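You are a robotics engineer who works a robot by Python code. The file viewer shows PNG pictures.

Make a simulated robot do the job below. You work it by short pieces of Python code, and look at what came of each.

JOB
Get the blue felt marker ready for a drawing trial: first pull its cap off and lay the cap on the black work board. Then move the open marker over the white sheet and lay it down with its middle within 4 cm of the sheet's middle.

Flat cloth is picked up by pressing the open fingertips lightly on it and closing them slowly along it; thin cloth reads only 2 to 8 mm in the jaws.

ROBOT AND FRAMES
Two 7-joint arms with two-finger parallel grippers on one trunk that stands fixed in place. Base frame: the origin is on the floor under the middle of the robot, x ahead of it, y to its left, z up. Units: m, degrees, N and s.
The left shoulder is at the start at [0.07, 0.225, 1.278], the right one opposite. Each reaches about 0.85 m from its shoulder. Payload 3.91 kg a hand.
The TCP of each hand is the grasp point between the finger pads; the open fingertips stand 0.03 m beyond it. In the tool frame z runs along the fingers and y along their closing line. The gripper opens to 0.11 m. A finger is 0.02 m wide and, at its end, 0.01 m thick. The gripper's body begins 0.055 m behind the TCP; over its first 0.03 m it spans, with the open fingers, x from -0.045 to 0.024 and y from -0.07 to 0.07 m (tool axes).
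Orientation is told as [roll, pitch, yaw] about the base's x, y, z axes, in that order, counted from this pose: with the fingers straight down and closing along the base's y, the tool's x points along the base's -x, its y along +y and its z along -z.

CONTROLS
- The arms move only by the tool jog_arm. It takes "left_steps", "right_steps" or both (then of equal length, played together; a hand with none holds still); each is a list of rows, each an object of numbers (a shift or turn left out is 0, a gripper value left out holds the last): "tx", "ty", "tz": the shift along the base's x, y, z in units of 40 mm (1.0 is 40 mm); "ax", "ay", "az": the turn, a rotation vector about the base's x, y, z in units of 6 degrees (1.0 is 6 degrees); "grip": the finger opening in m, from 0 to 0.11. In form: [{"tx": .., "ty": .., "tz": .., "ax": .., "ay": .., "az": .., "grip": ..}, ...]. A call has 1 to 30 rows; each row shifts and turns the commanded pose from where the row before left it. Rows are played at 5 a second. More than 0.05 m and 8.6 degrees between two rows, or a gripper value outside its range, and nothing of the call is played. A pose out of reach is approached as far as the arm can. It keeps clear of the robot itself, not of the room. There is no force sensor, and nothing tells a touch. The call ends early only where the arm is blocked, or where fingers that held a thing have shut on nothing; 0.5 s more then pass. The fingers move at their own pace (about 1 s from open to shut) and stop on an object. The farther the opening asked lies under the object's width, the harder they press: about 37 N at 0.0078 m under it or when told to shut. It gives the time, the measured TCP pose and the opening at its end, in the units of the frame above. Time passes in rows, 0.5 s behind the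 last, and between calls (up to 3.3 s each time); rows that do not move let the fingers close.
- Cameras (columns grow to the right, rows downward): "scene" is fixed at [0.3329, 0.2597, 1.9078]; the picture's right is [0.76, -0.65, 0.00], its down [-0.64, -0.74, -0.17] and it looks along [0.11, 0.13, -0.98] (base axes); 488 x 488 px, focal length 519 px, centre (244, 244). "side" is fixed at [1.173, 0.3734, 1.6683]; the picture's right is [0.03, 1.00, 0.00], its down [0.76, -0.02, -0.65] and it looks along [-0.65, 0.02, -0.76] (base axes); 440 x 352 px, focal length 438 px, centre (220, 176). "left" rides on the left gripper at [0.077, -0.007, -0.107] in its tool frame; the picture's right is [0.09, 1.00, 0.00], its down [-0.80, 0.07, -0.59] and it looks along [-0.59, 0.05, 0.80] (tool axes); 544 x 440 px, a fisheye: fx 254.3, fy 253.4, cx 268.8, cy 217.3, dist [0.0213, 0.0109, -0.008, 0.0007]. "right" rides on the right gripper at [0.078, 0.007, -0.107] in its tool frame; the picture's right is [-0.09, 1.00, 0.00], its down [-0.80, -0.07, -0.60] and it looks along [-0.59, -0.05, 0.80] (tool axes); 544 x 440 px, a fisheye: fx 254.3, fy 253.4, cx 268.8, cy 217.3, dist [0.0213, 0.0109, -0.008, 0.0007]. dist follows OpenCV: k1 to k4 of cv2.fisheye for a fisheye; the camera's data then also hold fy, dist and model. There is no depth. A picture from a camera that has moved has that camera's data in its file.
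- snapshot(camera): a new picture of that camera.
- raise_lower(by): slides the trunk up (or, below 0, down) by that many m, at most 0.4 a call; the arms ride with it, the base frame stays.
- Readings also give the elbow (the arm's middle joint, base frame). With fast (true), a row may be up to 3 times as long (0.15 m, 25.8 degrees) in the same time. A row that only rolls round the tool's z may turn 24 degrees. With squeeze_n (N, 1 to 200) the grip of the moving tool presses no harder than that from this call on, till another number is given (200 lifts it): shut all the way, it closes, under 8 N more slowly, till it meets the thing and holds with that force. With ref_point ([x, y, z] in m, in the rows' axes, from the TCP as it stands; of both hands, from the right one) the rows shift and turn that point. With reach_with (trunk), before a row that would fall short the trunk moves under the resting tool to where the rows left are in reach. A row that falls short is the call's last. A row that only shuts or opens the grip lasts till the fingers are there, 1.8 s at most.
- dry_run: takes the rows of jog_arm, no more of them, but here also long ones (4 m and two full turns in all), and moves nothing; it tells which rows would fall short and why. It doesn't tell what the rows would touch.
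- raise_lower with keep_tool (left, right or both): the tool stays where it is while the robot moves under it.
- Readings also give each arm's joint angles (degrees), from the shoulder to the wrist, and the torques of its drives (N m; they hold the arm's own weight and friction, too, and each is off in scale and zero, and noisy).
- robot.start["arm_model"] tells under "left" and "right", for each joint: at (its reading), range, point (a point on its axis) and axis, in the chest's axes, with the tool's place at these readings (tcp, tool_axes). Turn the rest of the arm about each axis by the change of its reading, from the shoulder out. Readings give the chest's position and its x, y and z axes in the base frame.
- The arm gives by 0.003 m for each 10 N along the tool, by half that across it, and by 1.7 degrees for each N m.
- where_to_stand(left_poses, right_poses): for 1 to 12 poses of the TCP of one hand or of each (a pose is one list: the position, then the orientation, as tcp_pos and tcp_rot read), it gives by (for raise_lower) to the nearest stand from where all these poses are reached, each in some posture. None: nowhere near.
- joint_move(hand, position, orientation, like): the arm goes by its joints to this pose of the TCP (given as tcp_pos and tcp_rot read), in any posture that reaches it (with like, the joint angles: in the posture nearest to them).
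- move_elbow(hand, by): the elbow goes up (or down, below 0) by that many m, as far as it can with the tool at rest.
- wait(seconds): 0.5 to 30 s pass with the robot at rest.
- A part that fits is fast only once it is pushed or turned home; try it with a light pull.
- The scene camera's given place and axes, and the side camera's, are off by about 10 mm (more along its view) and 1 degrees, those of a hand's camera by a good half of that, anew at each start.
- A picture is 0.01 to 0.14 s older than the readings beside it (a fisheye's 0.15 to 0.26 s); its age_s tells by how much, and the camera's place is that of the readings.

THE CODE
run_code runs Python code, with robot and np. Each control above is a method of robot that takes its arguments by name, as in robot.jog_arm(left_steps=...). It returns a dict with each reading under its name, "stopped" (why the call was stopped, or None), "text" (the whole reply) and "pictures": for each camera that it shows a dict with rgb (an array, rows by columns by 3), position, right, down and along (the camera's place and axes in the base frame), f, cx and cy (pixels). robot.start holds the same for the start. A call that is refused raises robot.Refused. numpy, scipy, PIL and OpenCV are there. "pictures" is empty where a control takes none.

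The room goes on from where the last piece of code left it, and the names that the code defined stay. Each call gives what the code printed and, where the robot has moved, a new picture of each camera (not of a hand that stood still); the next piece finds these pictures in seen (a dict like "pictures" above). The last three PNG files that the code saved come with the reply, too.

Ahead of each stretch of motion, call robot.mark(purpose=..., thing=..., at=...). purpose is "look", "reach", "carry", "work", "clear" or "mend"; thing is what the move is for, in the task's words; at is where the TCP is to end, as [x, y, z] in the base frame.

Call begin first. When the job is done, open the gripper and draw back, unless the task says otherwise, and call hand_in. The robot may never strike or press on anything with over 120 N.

Request:
begin()

```text
The code runs in /workdir/runs/start0.
time_s: 0.0
left_tcp_pos: [0.3173, 0.403, 1.1149]
left_tcp_rot: [-0.2, 0.0, 0.0]
left_gripper_width: 0.1099
left_joint angles: [23.0, 114.3, -13.9, 128.9, -83.7, 23.9, 122.5]
left_joint torques: [4.59, 9.61, 6.4, -3.07, 0.07, -0.04, -0.14]
left_elbow: [0.0399, 0.4992, 1.3953]
right_tcp_pos: [0.3733, 0.0357, 1.1678]
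right_tcp_rot: [-0.2, 0.1, 0.0]
right_gripper_width: 0.1102
right_joint angles: [132.6, 9.0, -103.3, 106.3, -71.2, 38.4, -171.2]
right_joint torques: [13.94, 4.78, 4.62, -4.83, -0.03, -0.07, 0.07]
right_elbow: [0.2919, -0.2538, 1.4779]
trunk travel left (down, up): [-0.773, 0.167]
chest position: [0.0031, 0.0035, 1.2781]
chest axes: [[1.0, 0.0, -0.0029], [0.0, 1.0, -0.002], [0.0029, 0.002, 1.0]]
at 0 s; pictures: scene, right, left, side
```

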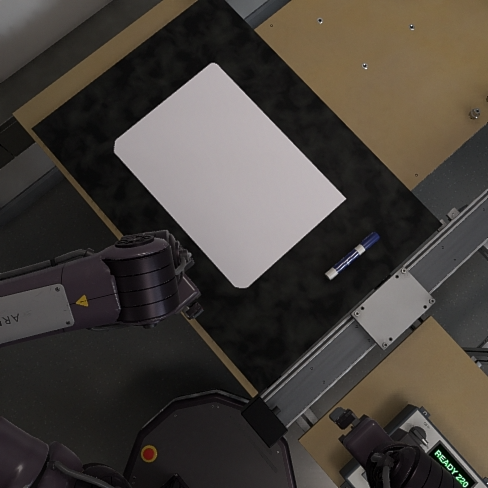

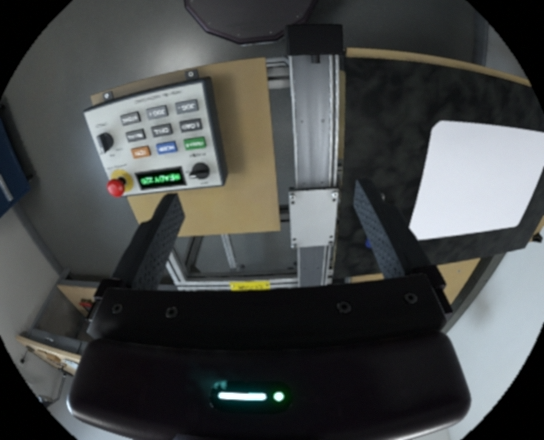

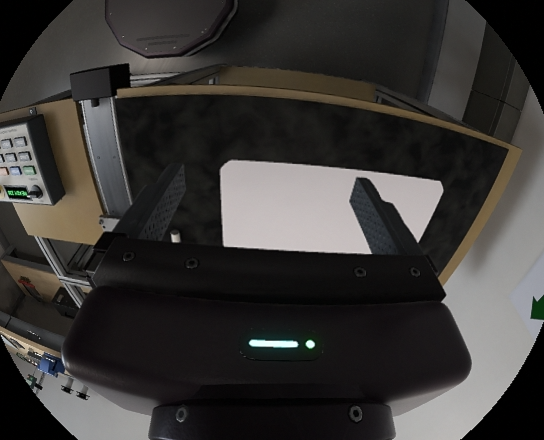

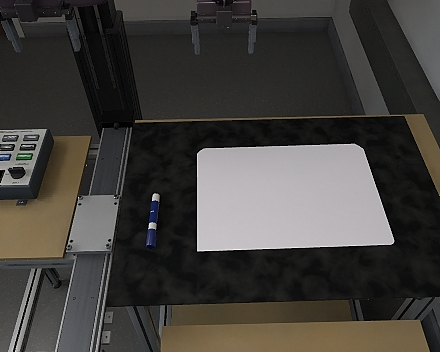

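```python
from PIL import Image
import cv2, json
s=robot.start
print(s.keys())
for k,v in s.items():
    if k not in('pictures','text'): print(k,v)
P=s['pictures']
for c in P: print(c,{k:v for k,v in P[c].items() if k!='rgb'})
def crop(p,x0,y0,x1,y1,z,name):
    im=Image.fromarray(p['rgb']).crop((x0,y0,x1,y1)).resize(((x1-x0)*z,(y1-y0)*z),Image.BICUBIC); im.save(name)
crop(P['scene'],310,215,400,295,10,'a.png')
crop(P['side'],115,180,195,260,10,'b.png')
```

```text
dict_keys(['stopped', 'text', 'time_s', 'left_tcp_pos', 'left_tcp_rot', 'left_gripper_width', 'left_joint angles', 'left_joint torques', 'left_elbow', 'right_tcp_pos', 'right_tcp_rot', 'right_gripper_width', 'right_joint angles', 'right_joint torques', 'right_elbow', 'trunk travel left (down, up)', 'chest position', 'chest axes', 'pictures', 'arm_model'])
stopped None
time_s 0.0
left_tcp_pos [0.3173, 0.403, 1.1149]
left_tcp_rot [-0.2, 0.0, 0.0]
left_gripper_width 0.1099
left_joint angles [23.0, 114.3, -13.9, 128.9, -83.7, 23.9, 122.5]
left_joint torques [4.59, 9.61, 6.4, -3.07, 0.07, -0.04, -0.14]
left_elbow [0.0399, 0.4992, 1.3953]
right_tcp_pos [0.3733, 0.0357, 1.1678]
right_tcp_rot [-0.2, 0.1, 0.0]
right_gripper_width 0.1102
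right_joint angles [132.6, 9.0, -103.3, 106.3, -71.2, 38.4, -171.2]
right_joint torques [13.94, 4.78, 4.62, -4.83, -0.03, -0.07, 0.07]
right_elbow [0.2919, -0.2538, 1.4779]
trunk travel left (down, up) [-0.773, 0.167]
chest position [0.0031, 0.0035, 1.2781]
chest axes [[1.0, 0.0, -0.0029], [0.0, 1.0, -0.002], [0.0029, 0.002, 1.0]]
arm_model {'left': {'at': [23.01, 114.31, -13.91, 128.94, -83.67, 23.89, 122.46], 'range': [[-66.0, 170.0], [-23.0, 147.0], [-147.0, 147.0], [2.0, 144.0], [-84.0, 84.0], [-115.0, 115.0], [-172.0, 172.0]], 'point': [[0.0663, 0.1525, 0.0007], [0.0663, 0.2225, 0.0008], [0.0517, 0.3044, 0.035], [0.0373, 0.4976, 0.1185], [0.293, 0.3718, 0.0987], [0.3096, 0.3976, 0.0302], [0.3099, 0.3978, -0.0248]], 'axis': [[0.0, -1.0, -0.002], [0.9193, -0.0008, 0.3936], [0.162, -0.9106, -0.3802], [0.1271, 0.4014, -0.907], [-0.489, -0.7703, -0.4094], [-0.8437, 0.5368, -0.0023], [-0.0045, -0.0028, 1.0]], 'slides': [False, False, False, False, False, False, False], 'tcp': [0.3105, 0.3982, -0.1598], 'tool_axes': [[-1.0, 0.0001, -0.0045], [0.0001, 1.0, 0.0028], [0.0045, 0.0028, -1.0]]}, 'right': {'at': [132.55, 8.95, -103.34, 106.29, -71.17, 38.37, -171.15], 'range': [[-66.0, 170.0], [-23.0, 147.0], [-147.0, 147.0], [2.0, 144.0], [-84.0, 84.0], [-115.0, 115.0], [-172.0, 172.0]], 'point': [[0.0663, -0.1575, 0.0001], [0.0663, -0.2275, -0.0001], [0.1316, -0.2416, 0.0602], [0.2894, -0.2554, 0.1996], [0.3201, 0.0225, 0.1408], [0.3663, 0.0299, 0.0822], [0.3666, 0.03, 0.0272]], 'axis': [[0.0, -1.0, -0.002], [0.6784, 0.0014, -0.7347], [0.7258, -0.157, 0.6698], [-0.6337, 0.2264, 0.7397], [0.7717, 0.119, 0.6247], [-0.154, 0.9881, 0.002], [0.0048, 0.0027, -1.0]], 'slides': [False, False, False, False, False, False, False], 'tcp': [0.3672, 0.0304, -0.1078], 'tool_axes': [[-1.0, -0.0001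, -0.0048], [-0.0002, 1.0, 0.0027], [0.0048, 0.0027, -1.0]]}}
scene {'position': array([0.3329, 0.2597, 1.9078]), 'right': array([ 0.7557, -0.6549,  0.    ]), 'down': array([-0.6449, -0.7441, -0.1744]), 'along': array([ 0.1142,  0.1318, -0.9847]), 'f': 518.7, 'cx': 244.0, 'cy': 244.0, 'age_s': 0.107}
right {'position': array([0.2969, 0.0425, 1.2757]), 'right': array([8.960e-02, 9.959e-01, 4.000e-04]), 'down': array([ 0.8018, -0.0724,  0.5932]), 'along': array([ 0.5909, -0.0528, -0.805 ]), 'f': 254.3, 'cx': 268.8, 'cy': 217.3, 'fy': 253.4, 'dist': array([ 0.0213,  0.0109, -0.008 ,  0.0007]), 'model': 'fisheye', 'age_s': 0.224}
left {'position': array([0.239 , 0.3967, 1.222 ]), 'right': array([-0.0887,  0.996 , -0.0014]), 'down': array([0.8031, 0.0723, 0.5914]), 'along': array([ 0.5892,  0.0514, -0.8064]), 'f': 254.3, 'cx': 268.8, 'cy': 217.3, 'fy': 253.4, 'dist': array([ 0.0213,  0.0109, -0.008 ,  0.0007]), 'model': 'fisheye', 'age_s': 0.259}
side {'position': array([1.173 , 0.3734, 1.6683]), 'right': array([0.0255, 0.9997, 0.    ]), 'down': array([ 0.7575, -0.0193, -0.6525]), 'along': array([-0.6523,  0.0166, -0.7578]), 'f': 438.4, 'cx': 220.0, 'cy': 176.0, 'age_s': 0.117}
at 0 s; pictures: a.png, b.png
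```

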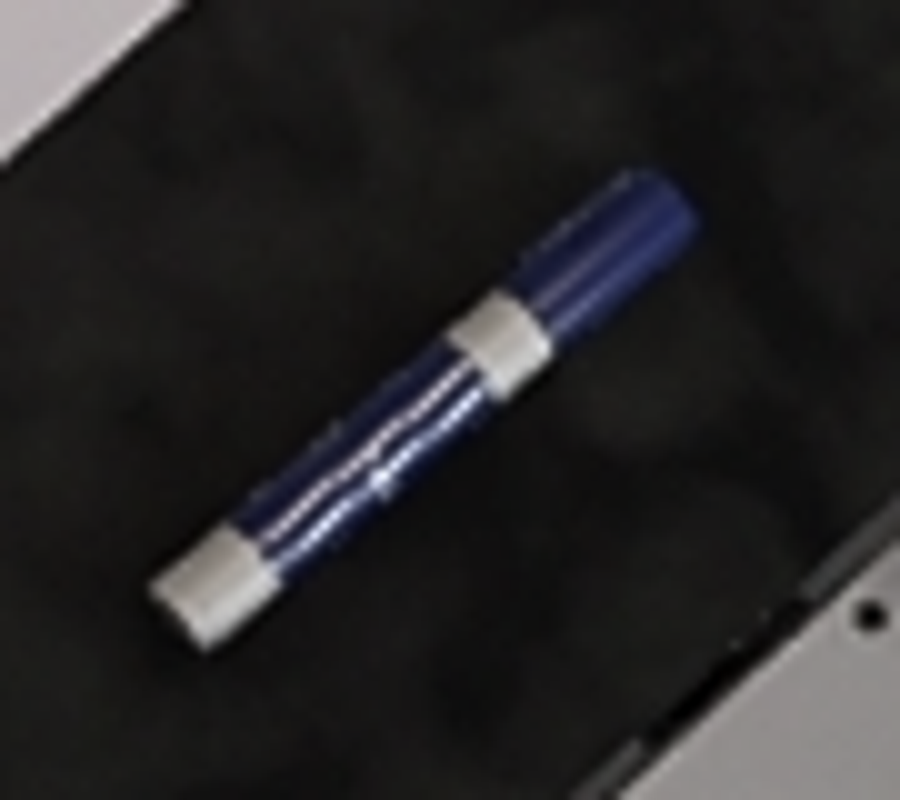

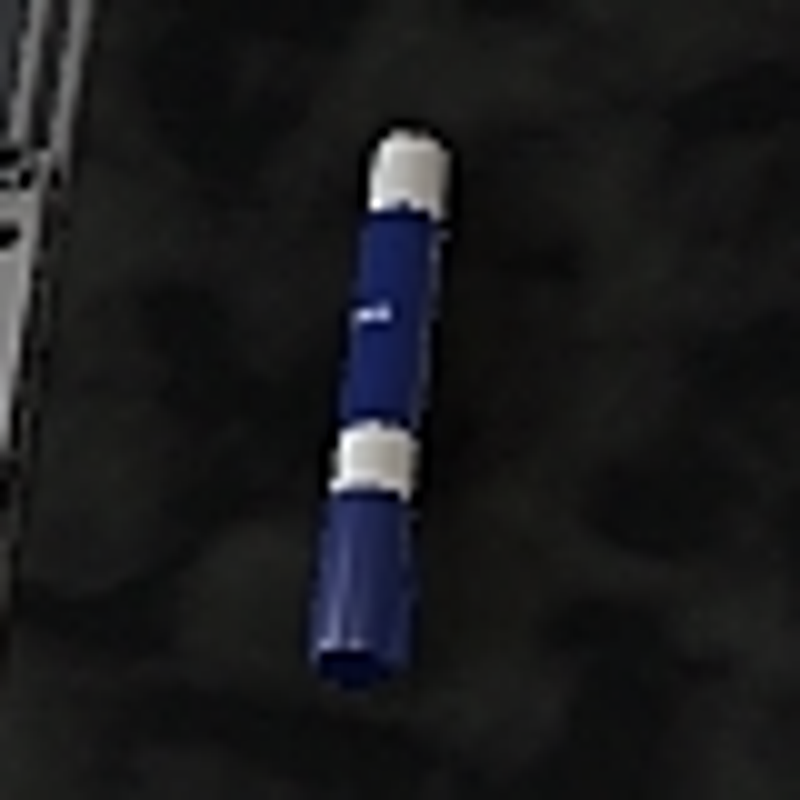

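```python
crop(P['scene'],0,0,488,488,3,'a.png')
crop(P['side'],0,0,440,352,3,'b.png')
crop(P['right'],200,0,544,300,4,'c.png')
```

```text
at 0 s; pictures: a.png, b.png, c.png
```

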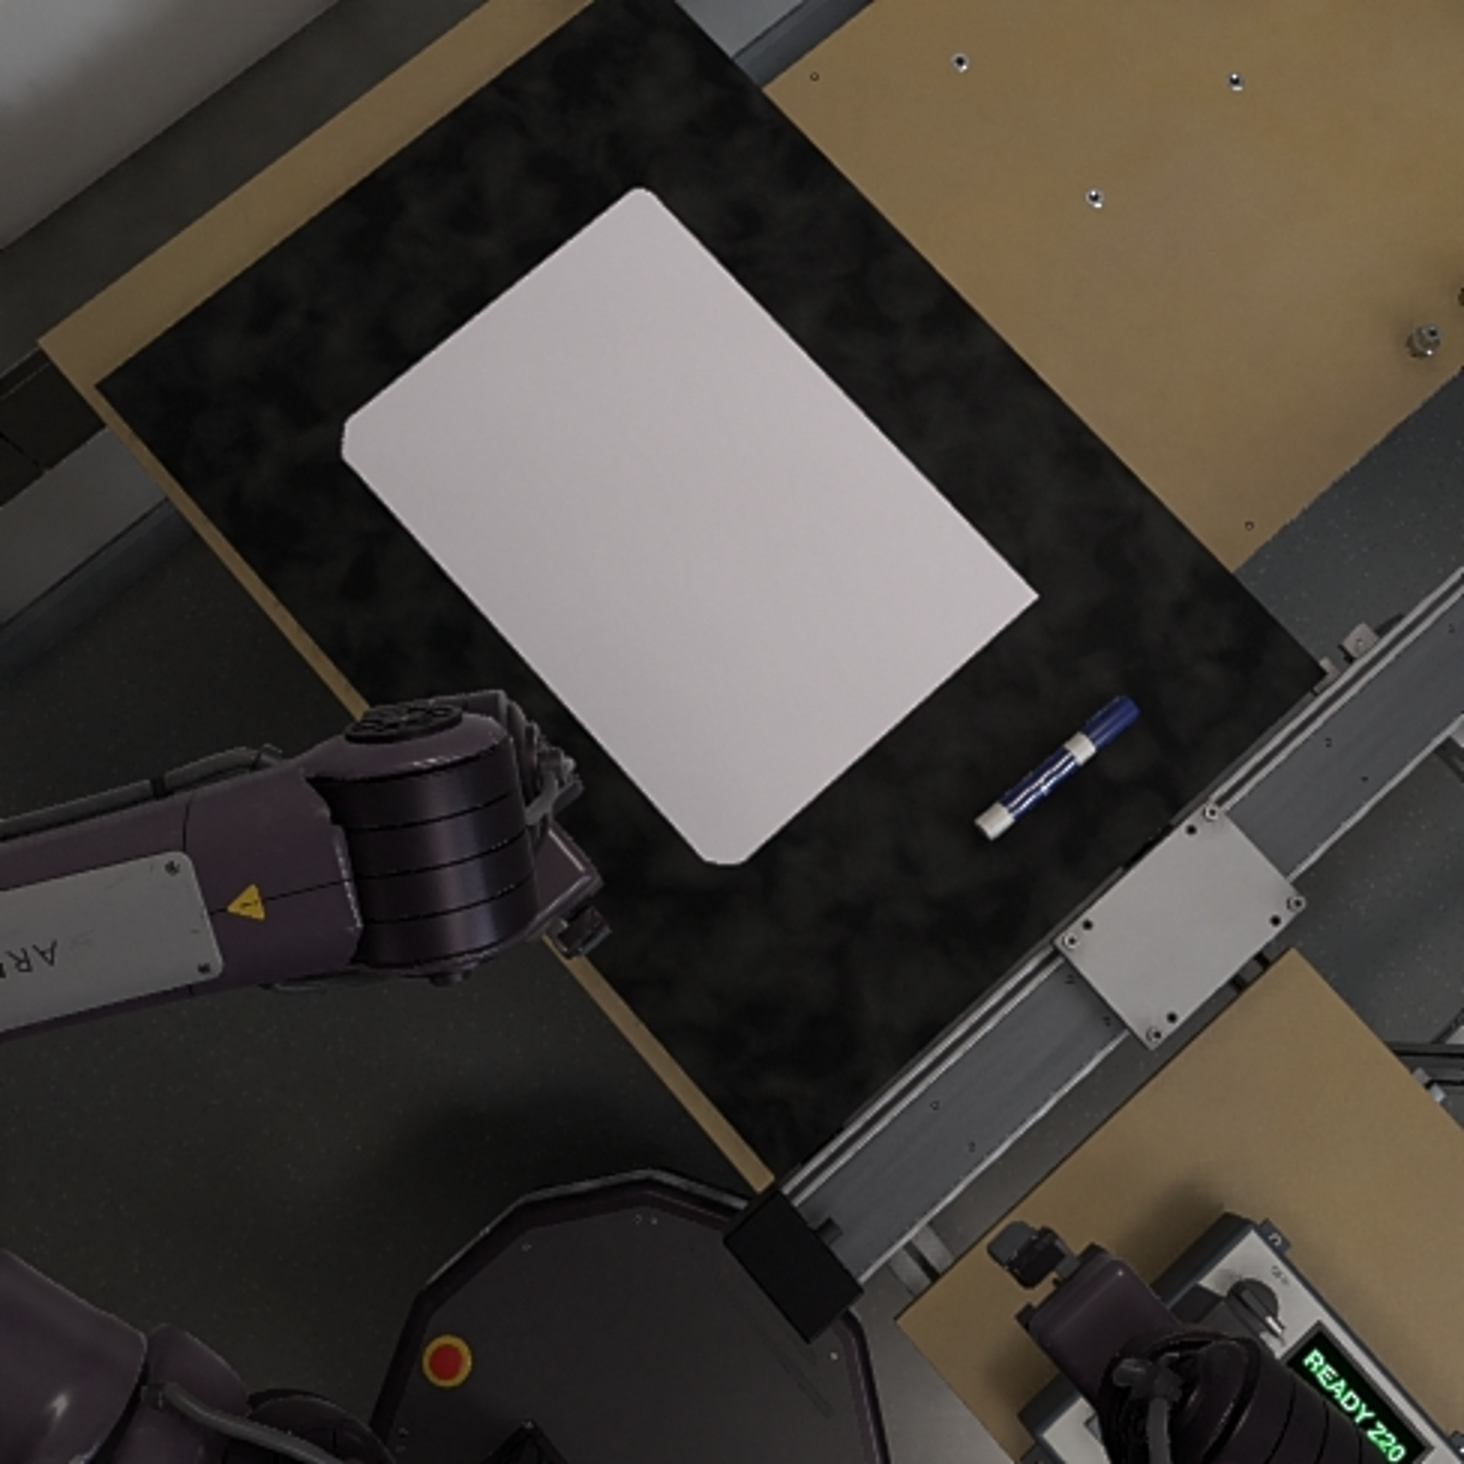

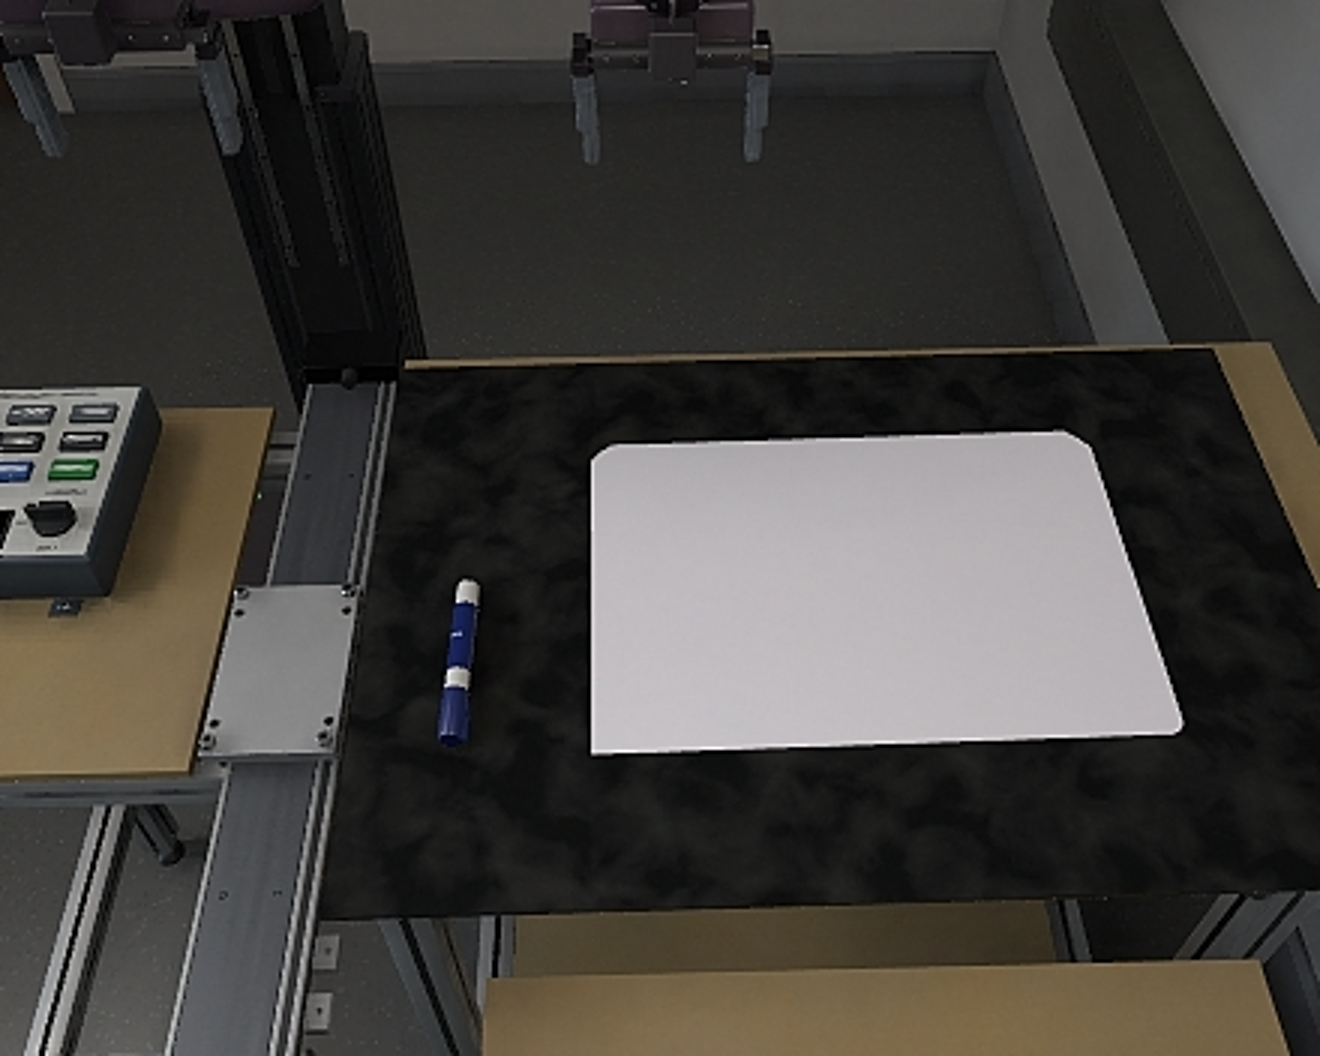

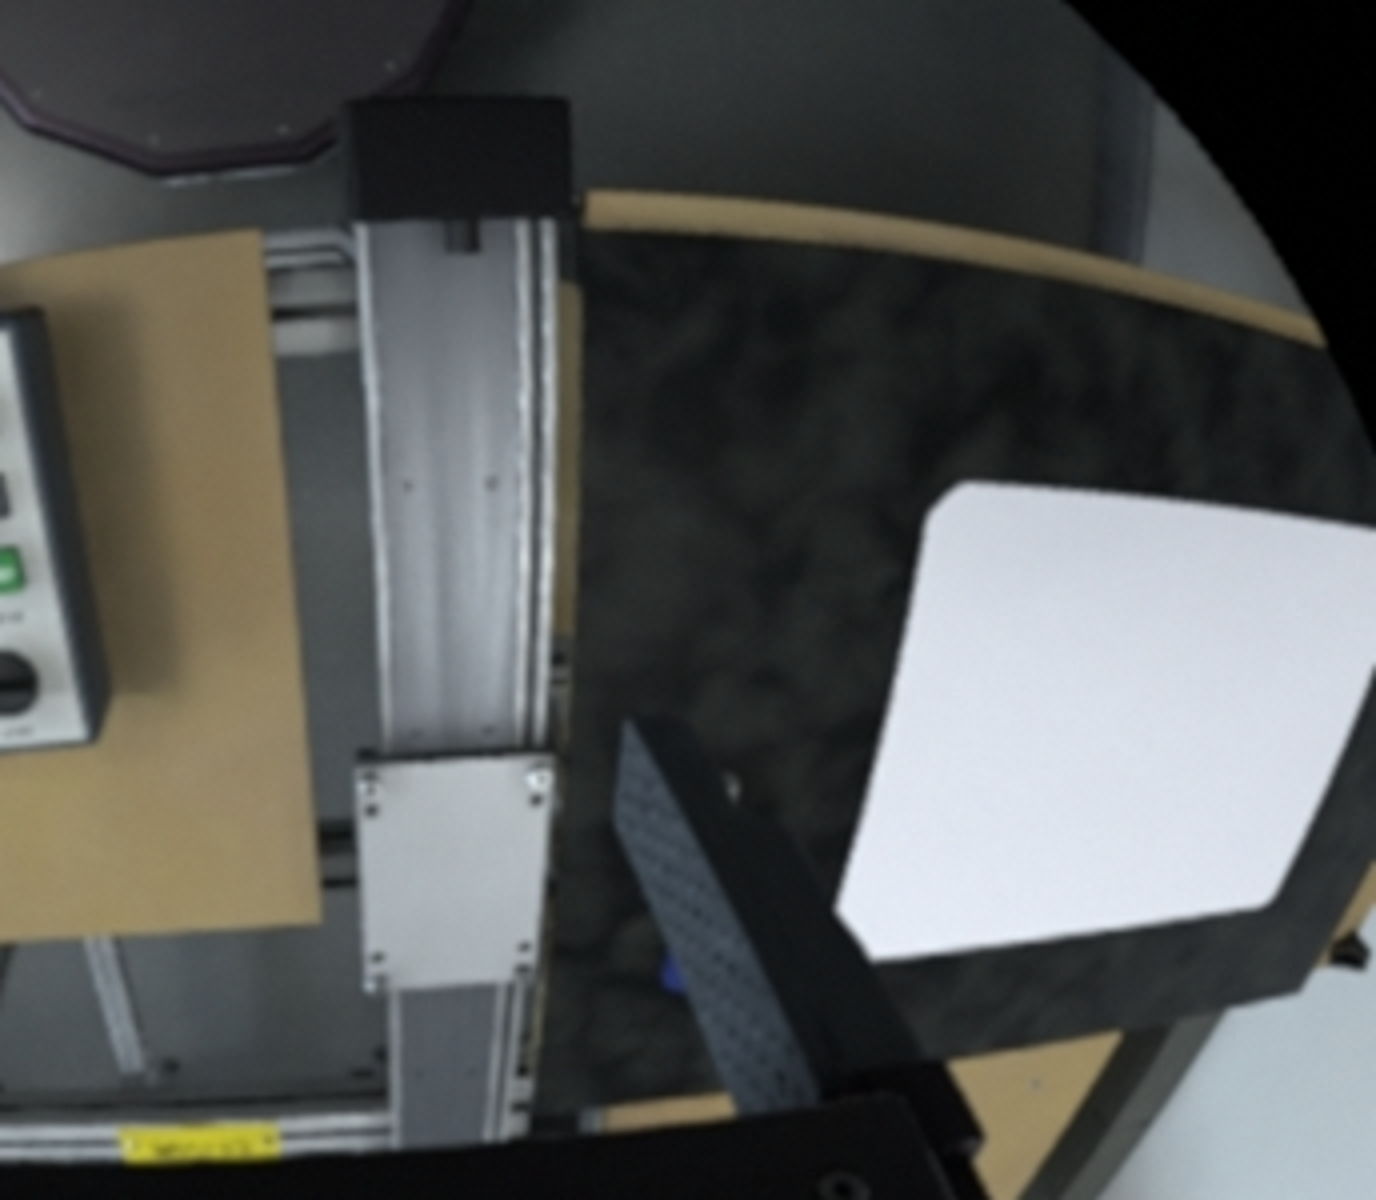

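```python
crop(P['left'],40,40,544,300,3,'d.png')
```

```text
at 0 s; pictures: d.png
```

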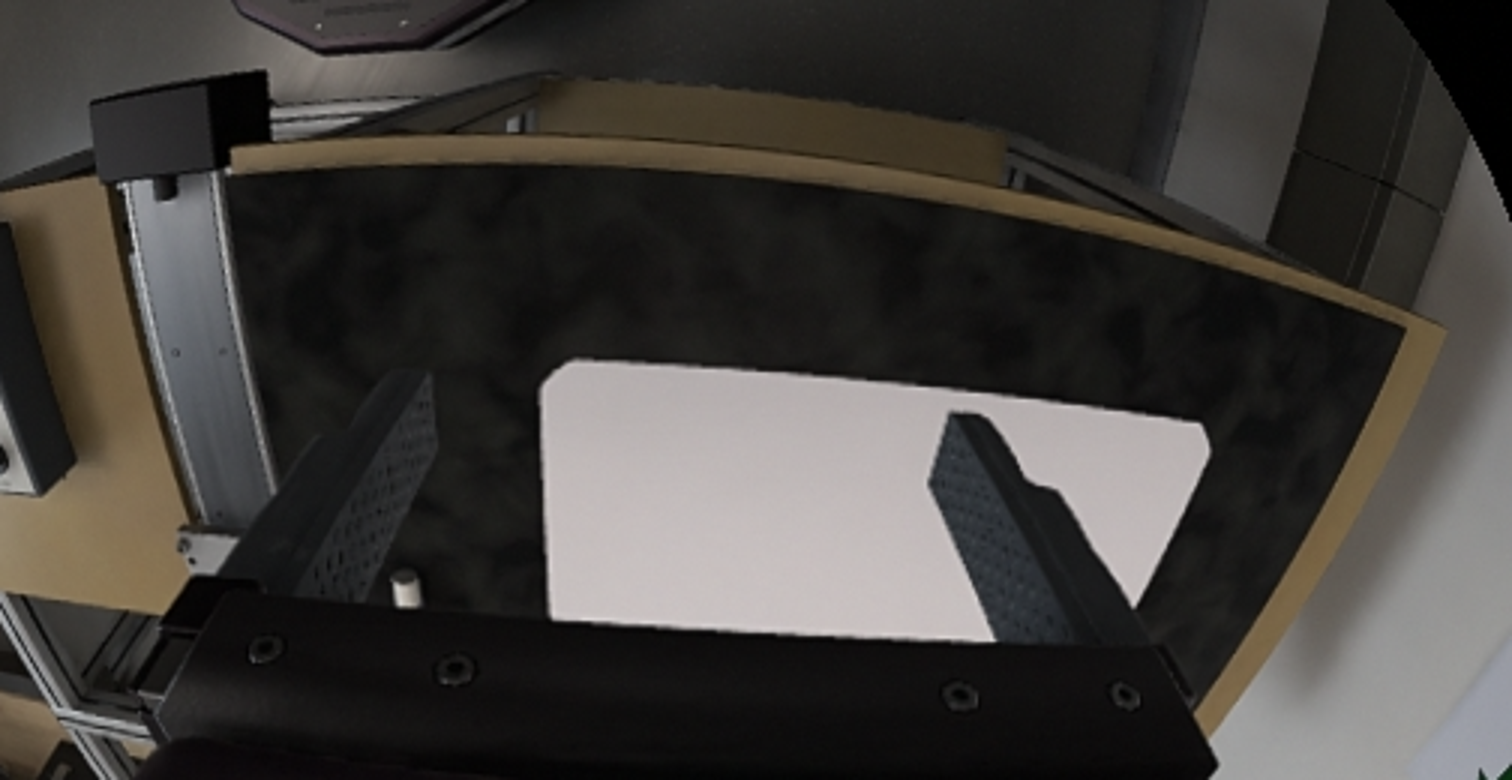

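```python
from scipy.spatial.transform import Rotation as Rot
from scipy.optimize import least_squares
R0=np.diag([-1.,1,-1])
def toolR(rpy): return Rot.from_euler('xyz',rpy,degrees=True).as_matrix()@R0
def rpy_of(R): return Rot.from_matrix(R@R0.T).as_euler('xyz',degrees=True)
def camRT(p,d=None):
    R=np.array([p['right'],p['down'],p['along']]).T
    u,_,vt=np.linalg.svd(R);R=u@vt
    t=np.array(p['position'],float)
    if d is not None:
        t=t+R@d[:3]; R=R@Rot.from_rotvec(d[3:6]).as_matrix()
    return R,t
def proj(p,X,d=None):
    R,t=camRT(p,d); q=(np.atleast_2d(X)-t)@R
    if p.get('model')=='fisheye':
        r=np.hypot(q[:,0],q[:,1]); th=np.arctan2(r,q[:,2]);k=p['dist']
        td=th*(1+k[0]*th**2+k[1]*th**4+k[2]*th**6+k[3]*th**8)
        o=np.c_[p['cx']+p['f']*td*q[:,0]/r,p['cy']+p['fy']*td*q[:,1]/r]
    else: o=np.c_[p['cx']+p['f']*q[:,0]/q[:,2],p['cy']+p['f']*q[:,1]/q[:,2]]
    return o[0] if np.ndim(X)==1 else o
def ray(p,uv,d=None):
    R,t=camRT(p,d)
    x=(uv[0]-p['cx'])/p['f'];y=(uv[1]-p['cy'])/p.get('fy',p['f'])
    if p.get('model')=='fisheye':
        td=np.hypot(x,y);th=td;k=p['dist']
        for i in range(30): th=td/(1+k[0]*th**2+k[1]*th**4+k[2]*th**6+k[3]*th**8)
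        v=np.array([np.sin(th)*x/td,np.sin(th)*y/td,np.cos(th)])
    else: v=np.array([x,y,1.]);v/=np.linalg.norm(v)
    return t,R@v
def onz(p,uv,z,d=None):
    t,v=ray(p,uv,d);return t+v*(z-t[2])/v[2]
def tri(rs):
    A=np.zeros((3,3));b=np.zeros(3)
    for t,v in rs:
        M=np.eye(3)-np.outer(v,v);A+=M;b+=M@t
    return np.linalg.solve(A,b)
obs=[]
def add(cam,p,x0,y0,z,dct):
    for k,(u,v) in dct.items(): obs.append((cam,p,k,np.array([x0+u/z,y0+v/z])))
add('scene',P['scene'],0,0,3,dict(sFR=(1039,596),sNR1=(745,861),sNR2=(705,860),sNL1=(343,458),sNL2=(346,422),sFL=(640,187),bNL=(95,386),wNL=(38,343),cNL=(1071,941),cFL=(1213,812),cFR=(1296,903),cNR=(1154,1035),hL=(935,1105),hR=(971,1146)))
add('side',P['side'],0,0,3,dict(sFR=(591,754),sNR1=(591,461),sNR2=(612,445),sNL1=(1066,432),sNL2=(1091,447),sFL=(1181,731),bNL=(1214,349),wNL=(1270,342),cNL=(348,591),cFL=(324,738),cFR=(207,741),cNR=(241,593),hL=(352,476),hR=(307,477)))
add('right',P['right'],200,0,4,dict(sNR1=(927,515),sNR2=(962,482),sFL=(1272,903),cNL=(538,777),cFL=(523,975),cFR=(372,985),cNR=(370,783),hL=(491,484),hR=(407,486)))
add('left',P['left'],40,40,3,dict(sNR1=(541,387),sNR2=(570,360),sNL1=(1200,423),sNL2=(1211,451),bNL=(1406,328),wNL=(1447,330),cNR=(184,545),hL=(223,352),hR=(176,353),mT=(404,579)))
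add('scene',P['scene'],310,215,10,dict(mT=(177,620),mC=(672,192),mB=(500,345)))
add('side',P['side'],115,180,10,dict(mT=(413,155),mC=(358,665)))
obs=[o for o in obs if o[2]!='mB']
known=[]
for h,uvs in (('left',[(591,162),(753,160)]),('right',[(55,155),(231,153)])):
    R=toolR(s[h+'_tcp_rot']);t=np.array(s[h+'_tcp_pos'])
    for sg,uv in zip((-1,1),uvs): known.append(('side',P['side'],t+R@np.array([-0.005,sg*0.06,0.03]),np.array(uv)/3,1.0))
cams=['scene','side','left','right']
def BA(verbose=True):
    names=sorted({o[2] for o in obs})
    names=[n for n in names if sum(o[2]==n for o in obs)>1]
    X0=[tri([ray(o[1],o[3]) for o in obs if o[2]==n]) for n in names]
    def un(x): return {c:x[6*i:6*i+6] for i,c in enumerate(cams)},{n:x[25+3*i:28+3*i] for i,n in enumerate(names)},x[24]
    def f(x):
        D,X,zb=un(x);r=[]
        for c,p,k,uv in obs:
            if k in X: r+=list((proj(p,X[k],D[c])-uv)/0.6)
        for c,p,Y,uv,sg in known: r+=list((proj(p,Y,D[c])-uv)/sg)
        for c in cams:
            k=1 if c in('scene','side') else .55
            r+=list(D[c][:3]/(np.array([.007,.007,.012])*k))+list(D[c][3:]/np.radians(.7*k))
        for n in names:
            if n[0] in 'sb': r.append((X[n][2]-zb)/0.0007)
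        return np.array(r)
    sol=least_squares(f,np.r_[np.zeros(24),0.85,np.ravel(X0)],x_scale=0.01)
    D,X,zb=un(sol.x);C=np.linalg.inv(sol.jac.T@sol.jac);sd=np.sqrt(np.diag(C))
    if verbose:
        print('cost',sol.cost,len(sol.fun)-len(sol.x),'zb',zb,sd[24])
        for c in cams: print(c,np.round(D[c][:3]*1000,1),np.round(np.degrees(D[c][3:]),2))
        for i,n in enumerate(names): print(n,np.round(X[n],4),np.round(sd[25+3*i:28+3*i]*1000,1))
    return D,X,zb
D,X,zb=BA()
print(np.linalg.norm(X['mT']-X['mC']))
for nm,uv in dict(tail=(177,620),lab0=(255,555),band0=(472,368),band1=(528,318),end=(672,192),w1=(150,590),w2=(205,652),c1=(640,163),c2=(703,228)).items():
    print(nm,onz(P['scene'],(310+uv[0]/10,215+uv[1]/10),zb+.009,D['scene']).round(4))
```

```text
cost 15.847078632898171 68 zb 0.8597934574182254 0.0030471909673287167
scene [ 2.3 -5.6 -0.5] [0.47 0.42 0.25]
side [ 4.3 -1.6  4.8] [-0.73 -0.34 -0.01]
left [-0.1  2.7 -7.3] [-0.01 -0.04  0.27]
right [ 3.3 -5.5  1.1] [ 0.11 -0.28 -0.25]
bNL [0.2947 0.8922 0.8598] [3.8 4.3 3.1]
cFL [0.6806 0.1474 0.8597] [2.6 2.  3.4]
cFR [0.6803 0.0645 0.8582] [2.6 2.1 3.4]
cNL [0.5495 0.1474 0.8599] [2.5 1.7 3.3]
cNR [0.5485 0.0659 0.8586] [2.5 1.9 3.3]
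hL [0.4102 0.1269 0.8384] [2.6 1.6 3.3]
hR [0.4101 0.0903 0.8383] [2.7 1.7 3.3]
mC [0.6894 0.2392 0.8695] [2.6 2.  3.6]
mT [0.5537 0.241  0.868 ] [2.5 1.7 3.3]
sFL [0.6886 0.7538 0.8598] [3.2 3.5 3.1]
sFR [0.6971 0.336  0.8597] [2.6 2.  3.1]
sNL1 [0.3948 0.7349 0.8598] [3.3 3.2 3.1]
sNL2 [0.4129 0.7536 0.8599] [3.3 3.3 3.1]
sNR1 [0.4181 0.3329 0.8597] [2.6 1.5 3. ]
sNR2 [0.4002 0.3498 0.86  ] [2.6 1.6 3. ]
wNL [0.2841 0.947  0.8571] [4.  4.7 3.7]
0.1357724350939176
tail [0.5531 0.241  0.8688]
lab0 [0.574  0.2402 0.8688]
band0 [0.6336 0.2391 0.8688]
band1 [0.6493 0.2391 0.8688]
end [0.6897 0.2387 0.8688]
w1 [0.5532 0.249  0.8688]
w2 [0.553  0.2325 0.8688]
c1 [0.689  0.2474 0.8688]
c2 [0.6893 0.2291 0.8688]
at 0 s; pictures: none, as the robot has not moved
```

```python
def crop2(p,x0,y0,x1,y1,z,g=0.6):
    a=(255*(p['rgb']/255.)**g).astype(np.uint8)
    return Image.fromarray(a).crop((x0,y0,x1,y1)).resize(((x1-x0)*z,(y1-y0)*z),Image.BICUBIC)
def hcat(ims,name):
    W=sum(i.width for i in ims);H=max(i.height for i in ims);o=Image.new('RGB',(W,H));x=0
    for i in ims:o.paste(i,(x,0));x+=i.width
    o.save(name)
hcat([crop2(P['left'],120,150,200,260,8),crop2(P['left'],340,150,420,260,8)],'a.png')
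hcat([crop2(P['right'],120,170,200,290,8),crop2(P['right'],340,170,420,290,8)],'b.png')
crop2(P['side'],0,0,280,70,5).save('c.png')
for h in('left','right'):
    R=toolR(s[h+'_tcp_rot']);t=np.array(s[h+'_tcp_pos'])
    for y in(-.055,.055):
        for x in(.01,-.01):
            Y=t+R@np.array([x,y,.03]);print(h,x,y,proj(P[h],Y).round(1),proj(P[h],Y,D[h]).round(1))
```

```text
left 0.01 -0.055 [179.9 169.1] [184.  167.5]
left -0.01 -0.055 [182.7 196.6] [186.5 193.9]
left 0.01 0.055 [355.8 182.8] [352.3 179.8]
left -0.01 0.055 [348.  208.6] [345.2 204.8]
right 0.01 -0.055 [180.4 179.4] [176.2 187.9]
right -0.01 -0.055 [188.4 205.4] [184.5 213.6]
right 0.01 0.055 [356.6 164.9] [353.9 173.9]
right -0.01 0.055 [354.  192.6] [351.2 201.5]
at 0 s; pictures: a.png, b.png, c.png
```

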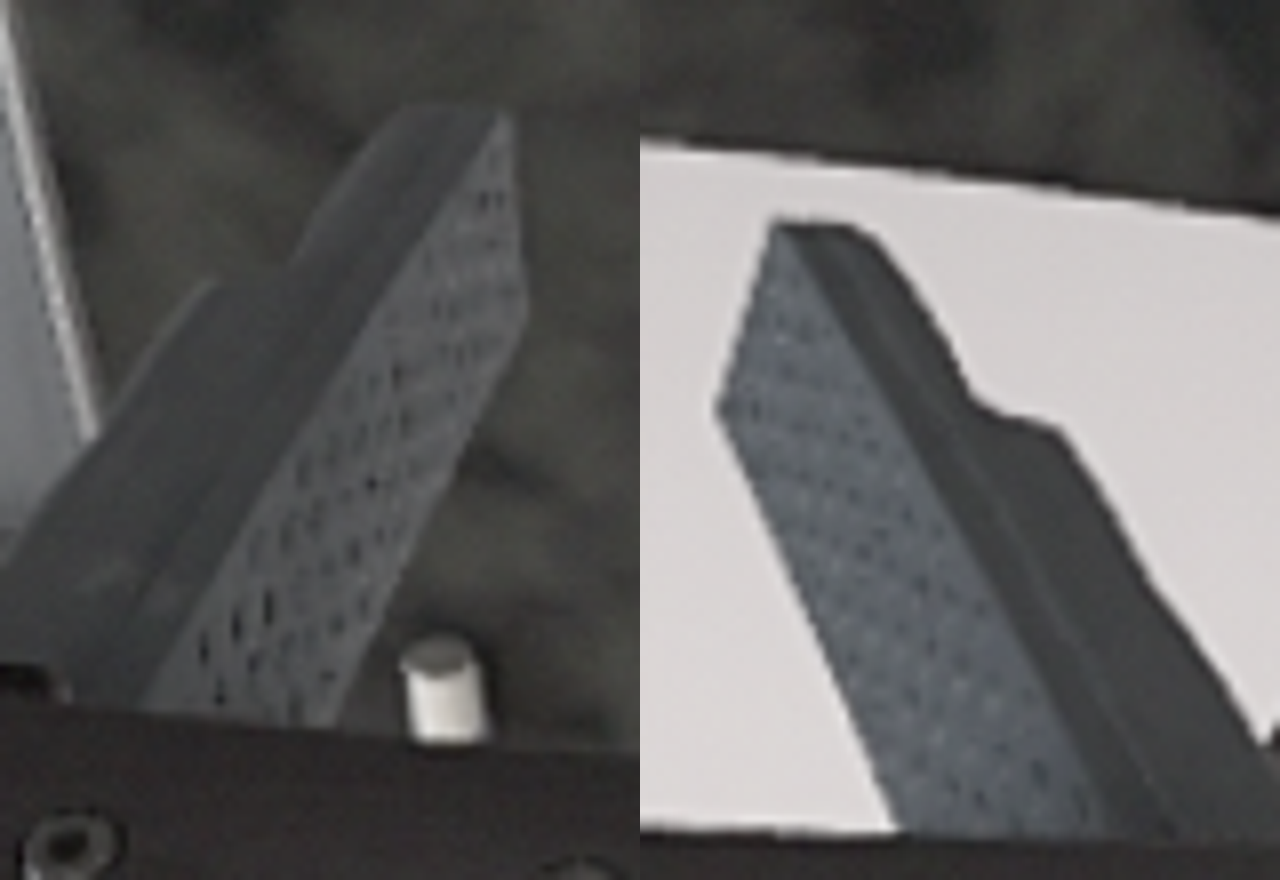

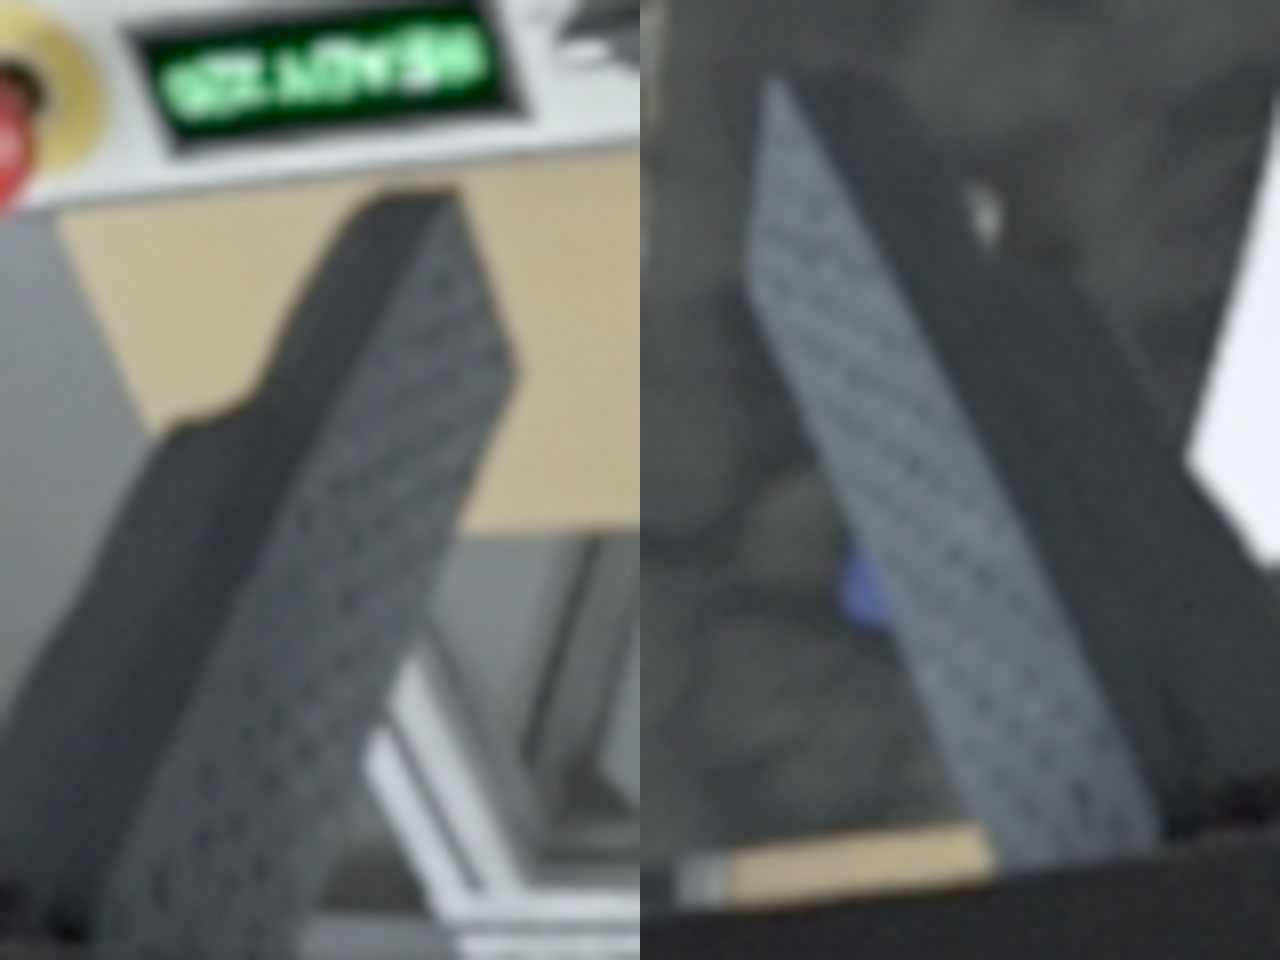

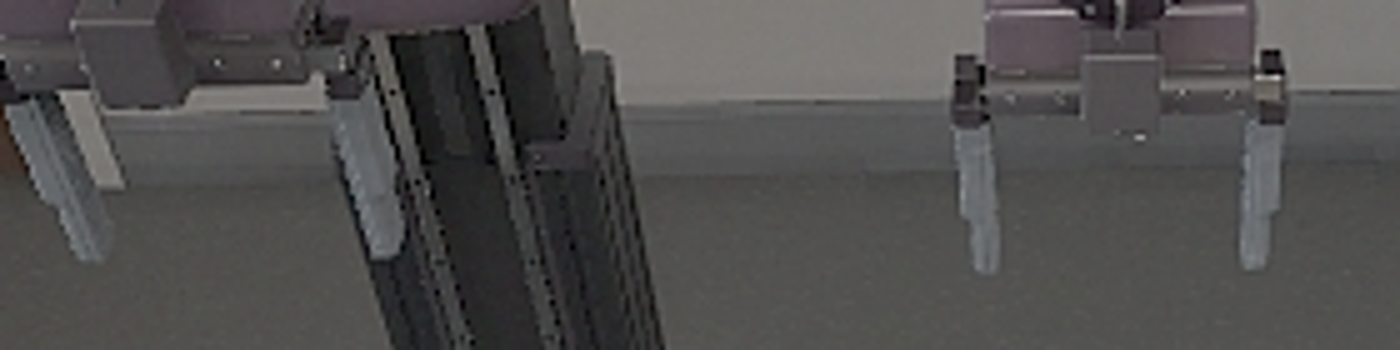

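```python
tips=dict(left=[(183.75,163.75),(186,189),(357,177.5),(349.5,201)],right=[(177.4,193.75),(185.1,216.9),(356.25,179.5),(353.5,205.4)])
for h in tips:
    R=toolR(s[h+'_tcp_rot']);t=np.array(s[h+'_tcp_pos']);i=0
    for y in(-.055,.055):
        for x in(.0092,-.0092):
            known.append((h,P[h],t+R@np.array([x,y,.03]),np.array(tips[h][i]),0.7));i+=1
D,X,zb=BA()
def Rh(yaw,lean):
    # lean>0: the hand leans towards its camera side (tool +x)
    return Rot.from_euler('z',yaw,degrees=True).as_matrix()@Rot.from_euler('y',-lean,degrees=True).as_matrix()@R0
def row(p0,Ra,p1,Rb,g=None):
    d=(np.array(p1)-p0)/0.04;w=np.degrees(Rot.from_matrix(Rb@Ra.T).as_rotvec())/6
    r=dict(tx=d[0],ty=d[1],tz=d[2],ax=w[0],ay=w[1],az=w[2]);r={k:float(v) for k,v in r.items()}
    if g is not None:r['grip']=float(g)
    return r
def rows_of(poses): return [row(*a[:2],*b) for a,b in zip(poses[:-1],poses[1:])]
cur={h:(np.array(s[h+'_tcp_pos']),toolR(s[h+'_tcp_rot'])) for h in('left','right')}
def tcp_for(g,R,dz=0.024): return np.array(g)-R[:,2]*dz
RL0=Rh(-1,12);RL1=Rh(-90,12);RR1=Rh(-90,-32)
print(RL0[:,2],RL1[:,2],RR1[:,2])
Lp=[cur['left'],(tcp_for([.592,.24,.95],RL0),RL0),(tcp_for([.592,.24,.869],RL0),RL0),(tcp_for([.592,.24,.92],RL0),RL0),(tcp_for([.45,.28,.96],RL1),RL1),(tcp_for([.546,.56,.96],RL1),RL1),(tcp_for([.546,.56,.869],RL1),RL1)]
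Rp=[cur['right'],(tcp_for([.45,.15,1.02],RR1),RR1),(tcp_for([.45,.2,.96],RR1),RR1),(tcp_for([.45,.15,.96],RR1),RR1),(tcp_for([.45,.21,.869],RR1),RR1)]
r=robot.dry_run(left_steps=rows_of(Lp));print(r)
r=robot.dry_run(right_steps=rows_of(Rp));print(r)
```

```text
cost 24.50817968071901 84 zb 0.8580818391779741 0.0016181568173640947
scene [ 0.7 -5.   3.7] [0.45 0.61 0.36]
side [ 5.3 -1.7  6.8] [-0.81 -0.49  0.15]
left [-1.2  6.  -2.5] [ 0.52 -0.18  0.32]
right [ 2.4 -9.4  2.3] [-0.25 -0.35 -0.13]
bNL [0.2975 0.8888 0.858 ] [2.  3.1 1.7]
cFL [0.6806 0.1457 0.8589] [1.9 1.3 2.1]
cFR [0.6801 0.0629 0.8574] [1.9 1.4 2.2]
cNL [0.5495 0.1459 0.8587] [1.6 1.2 2.1]
cNR [0.5485 0.0646 0.8569] [1.6 1.2 2. ]
hL [0.4107 0.1258 0.837 ] [1.3 1.  2. ]
hR [0.4105 0.0892 0.837 ] [1.3 1.1 2. ]
mC [0.6894 0.2375 0.8683] [1.9 1.5 2.6]
mT [0.5538 0.2396 0.8661] [1.6 1.2 2. ]
sFL [0.6899 0.751  0.8582] [2.3 2.6 1.8]
sFR [0.6973 0.334  0.858 ] [2.  1.6 1.7]
sNL1 [0.3969 0.7319 0.858 ] [1.8 2.3 1.7]
sNL2 [0.415  0.7505 0.8581] [1.8 2.4 1.7]
sNR1 [0.419  0.3314 0.858 ] [1.3 1.  1.6]
sNR2 [0.4012 0.3482 0.8583] [1.3 1.  1.6]
wNL [0.2871 0.9436 0.8549] [2.1 3.6 2.6]
[ 0.20788002 -0.00362856 -0.9781476 ] [ 4.61656692e-17 -2.07911691e-01 -9.78147601e-01] [-1.17665714e-16  5.29919264e-01 -8.48048096e-01]
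{'stopped': None, 'text': 'left hand would fall short: row 2, 3, 5, 6 (row 2: joint 1, 2 at its end (1 is at the shoulder); short by 0.082 m and 0.0 degrees; another posture of the arm reaches the last pose; with reach_with the robot looks for a place from which the rows are in reach)', 'left hand would fall short': 'row 2, 3, 5, 6 (row 2: joint 1, 2 at its end (1 is at the shoulder); short by 0.082 m and 0.0 degrees; another posture of the arm reaches the last pose; with reach_with the robot looks for a place from which the rows are in reach)', 'pictures': {}}
{'stopped': None, 'text': 'every row is in reach', 'every row is in reach': '', 'pictures': {}}
at 0 s; pictures: scene, side
```

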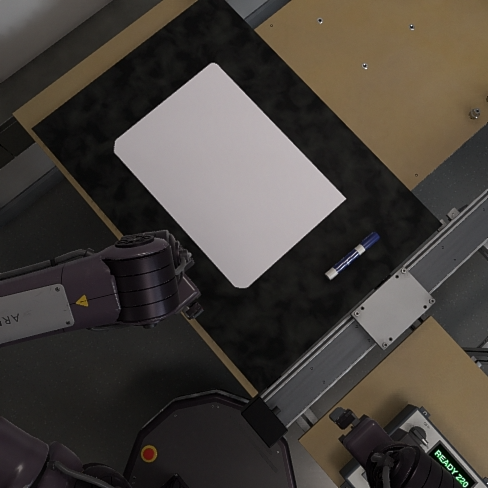

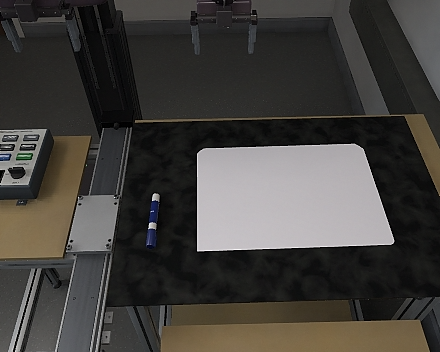

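```python
AM=s['arm_model']
def fk(h,q,cp=None,ca=None,full=False):
    m=AM[h];cp=np.array(s['chest position'] if cp is None else cp);C=np.array(s['chest axes'] if ca is None else ca).T
    R=np.eye(3);t=np.zeros(3);pts=[]
    for i in range(7):
        a=np.array(m['axis'][i]);a/=np.linalg.norm(a);p=np.array(m['point'][i])
        pts.append(cp+C@(R@p+t))
        Ri=Rot.from_rotvec(a*np.radians(q[i]-m['at'][i])).as_matrix()
        t=t+R@(p-Ri@p);R=R@Ri
    o=(cp+C@(R@np.array(m['tcp'])+t),C@R@np.array(m['tool_axes']).T)
    return o+(np.array(pts),) if full else o
def ik(h,p,R,q0,cp=None,w=1e-5):
    rg=np.array(AM[h]['range']);q0=np.clip(q0,rg[:,0]+.01,rg[:,1]-.01)
    def f(q):
        a,B=fk(h,q,cp);return np.r_[a-p,.3*Rot.from_matrix(B@R.T).as_rotvec(),w*(q-q0)]
    so=least_squares(f,q0,bounds=(rg[:,0],rg[:,1]),x_scale=30,max_nfev=60)
    return so.x,np.linalg.norm(so.fun[:6])
print(fk('left',s['left_joint angles'],full=True))
np.set_printoptions(suppress=True,linewidth=160)
rng=np.random.default_rng(0)
rg=np.array(AM['left']['range'])
for dz in (0,-.1):
  cp=np.array(s['chest position'])+[0,0,dz]
  print('dz',dz)
  q=np.array(s['left_joint angles'])
  for a,b in zip(Lp[:-1],Lp[1:]):
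    for u in (.25,.5,.75,1):
        R=Rot.from_rotvec(u*Rot.from_matrix(b[1]@a[1].T).as_rotvec()).as_matrix()@a[1]
        q,e=ik('left',a[0]+(b[0]-a[0])*u,R,q,cp)
    print(q.round(0),round(e,4),fk('left',q,cp,full=True)[2][3].round(3))
  for i in range(14):
    q,e=ik('left',*Lp[2],rng.uniform(rg[:,0],rg[:,1]),cp)
    if e<.002: print('  sol',q.round(0),fk('left',q,cp,full=True)[2][3].round(3))
print(robot.where_to_stand(left_poses=[list(map(float,np.r_[p,rpy_of(R)])) for p,R in Lp[1:]],right_poses=[list(map(float,np.r_[p,rpy_of(R)])) for p,R in Rp[1:]]))
```

```text
(array([0.31317102, 0.40151661, 1.11666061]), array([[-1.00001254e+00, -1.30222400e-03,  1.36546276e-03],
       [-1.31968730e-03,  1.00000483e+00,  6.90793782e-04],
       [-1.36664689e-03,  6.88553727e-04, -1.00001908e+00]]), array([[0.06940203, 0.1560014 , 1.27830273],
       [0.06940231, 0.2260016 , 1.27826273],
       [0.05491303, 0.30797646, 1.31233063],
       [0.04078244, 0.50135639, 1.39546057],
       [0.29649321, 0.37564011, 1.37526561],
       [0.31286664, 0.40131733, 1.30666452],
       [0.31299421, 0.40140136, 1.25166321]]))
dz 0
[-66. 147.  42.  88. -48.  12. 144.] 0.0043 [0.312 0.378 1.37 ]
[-66. 147.  30.  93. -32.   7. 148.] 0.0456 [0.311 0.381 1.367]
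[-66. 147.  37.  90. -42.  10. 146.] 0.0176 [0.312 0.379 1.369]
[-42. 141.  11. 110. -28.  27.  59.] 0.0 [0.24  0.413 1.44 ]
[-66. 139.  -5.  52.  -2.  64.  49.] 0.0058 [0.284 0.424 1.352]
[-66. 136.  -4.  63.  -5.  48.  45.] 0.0518 [0.274 0.435 1.348]
  sol [ 104.   28. -142.   81.  -39.    9.  145.] [0.336 0.355 1.329]
  sol [ 106.  -21.  147.   81.   35.   11. -155.] [0.347 0.128 1.341]
  sol [ 46.  30. -37.  68. -84. -48. 102.] [0.273 0.366 1.107]
  sol [ 59.  37. -63.  71. -76. -30. 111.] [0.288 0.394 1.159]
dz -0.1
[-55. 147.  44.  89. -57.  20. 143.] 0.0 [0.289 0.378 1.317]
[-65. 147.  44.  87. -51.  13. 143.] 0.0 [0.31  0.378 1.275]
[-59. 146.  45.  89. -56.  17. 143.] 0.0 [0.297 0.38  1.3  ]
[-32. 130.  24. 111. -54.  34.  52.] 0.0 [0.189 0.45  1.339]
[-58. 141.   2.  47. -38.  72.  21.] 0.0 [0.277 0.416 1.284]
[-66. 139.  -6.  51.  -2.  65.  49.] 0.002 [0.284 0.423 1.252]
  sol [  30.    8.  -12.   90.   37. -109.  -27.] [0.233 0.264 0.929]
  sol [ 119.   29. -144.   89.  -44.   16.  148.] [0.311 0.361 1.296]
  sol [ 121.  -23.  147.   89.   41.   18. -156.] [0.319 0.119 1.307]
  sol [  37.  -14.   29.   84.  -66. -115.   40.] [0.259 0.165 0.953]
  sol [  28.    4.   -5.   91.   20. -108.  -16.] [0.226 0.247 0.923]
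  sol [ 83.  42. -84.  80. -81. -13. 125.] [0.304 0.412 1.151]
  sol [ 78.  42. -76.  79. -84. -17. 123.] [0.303 0.41  1.134]
{'stopped': None, 'text': 'by: -0.1', 'by': -0.1, 'pictures': {}}
at 0 s; pictures: scene, side
```

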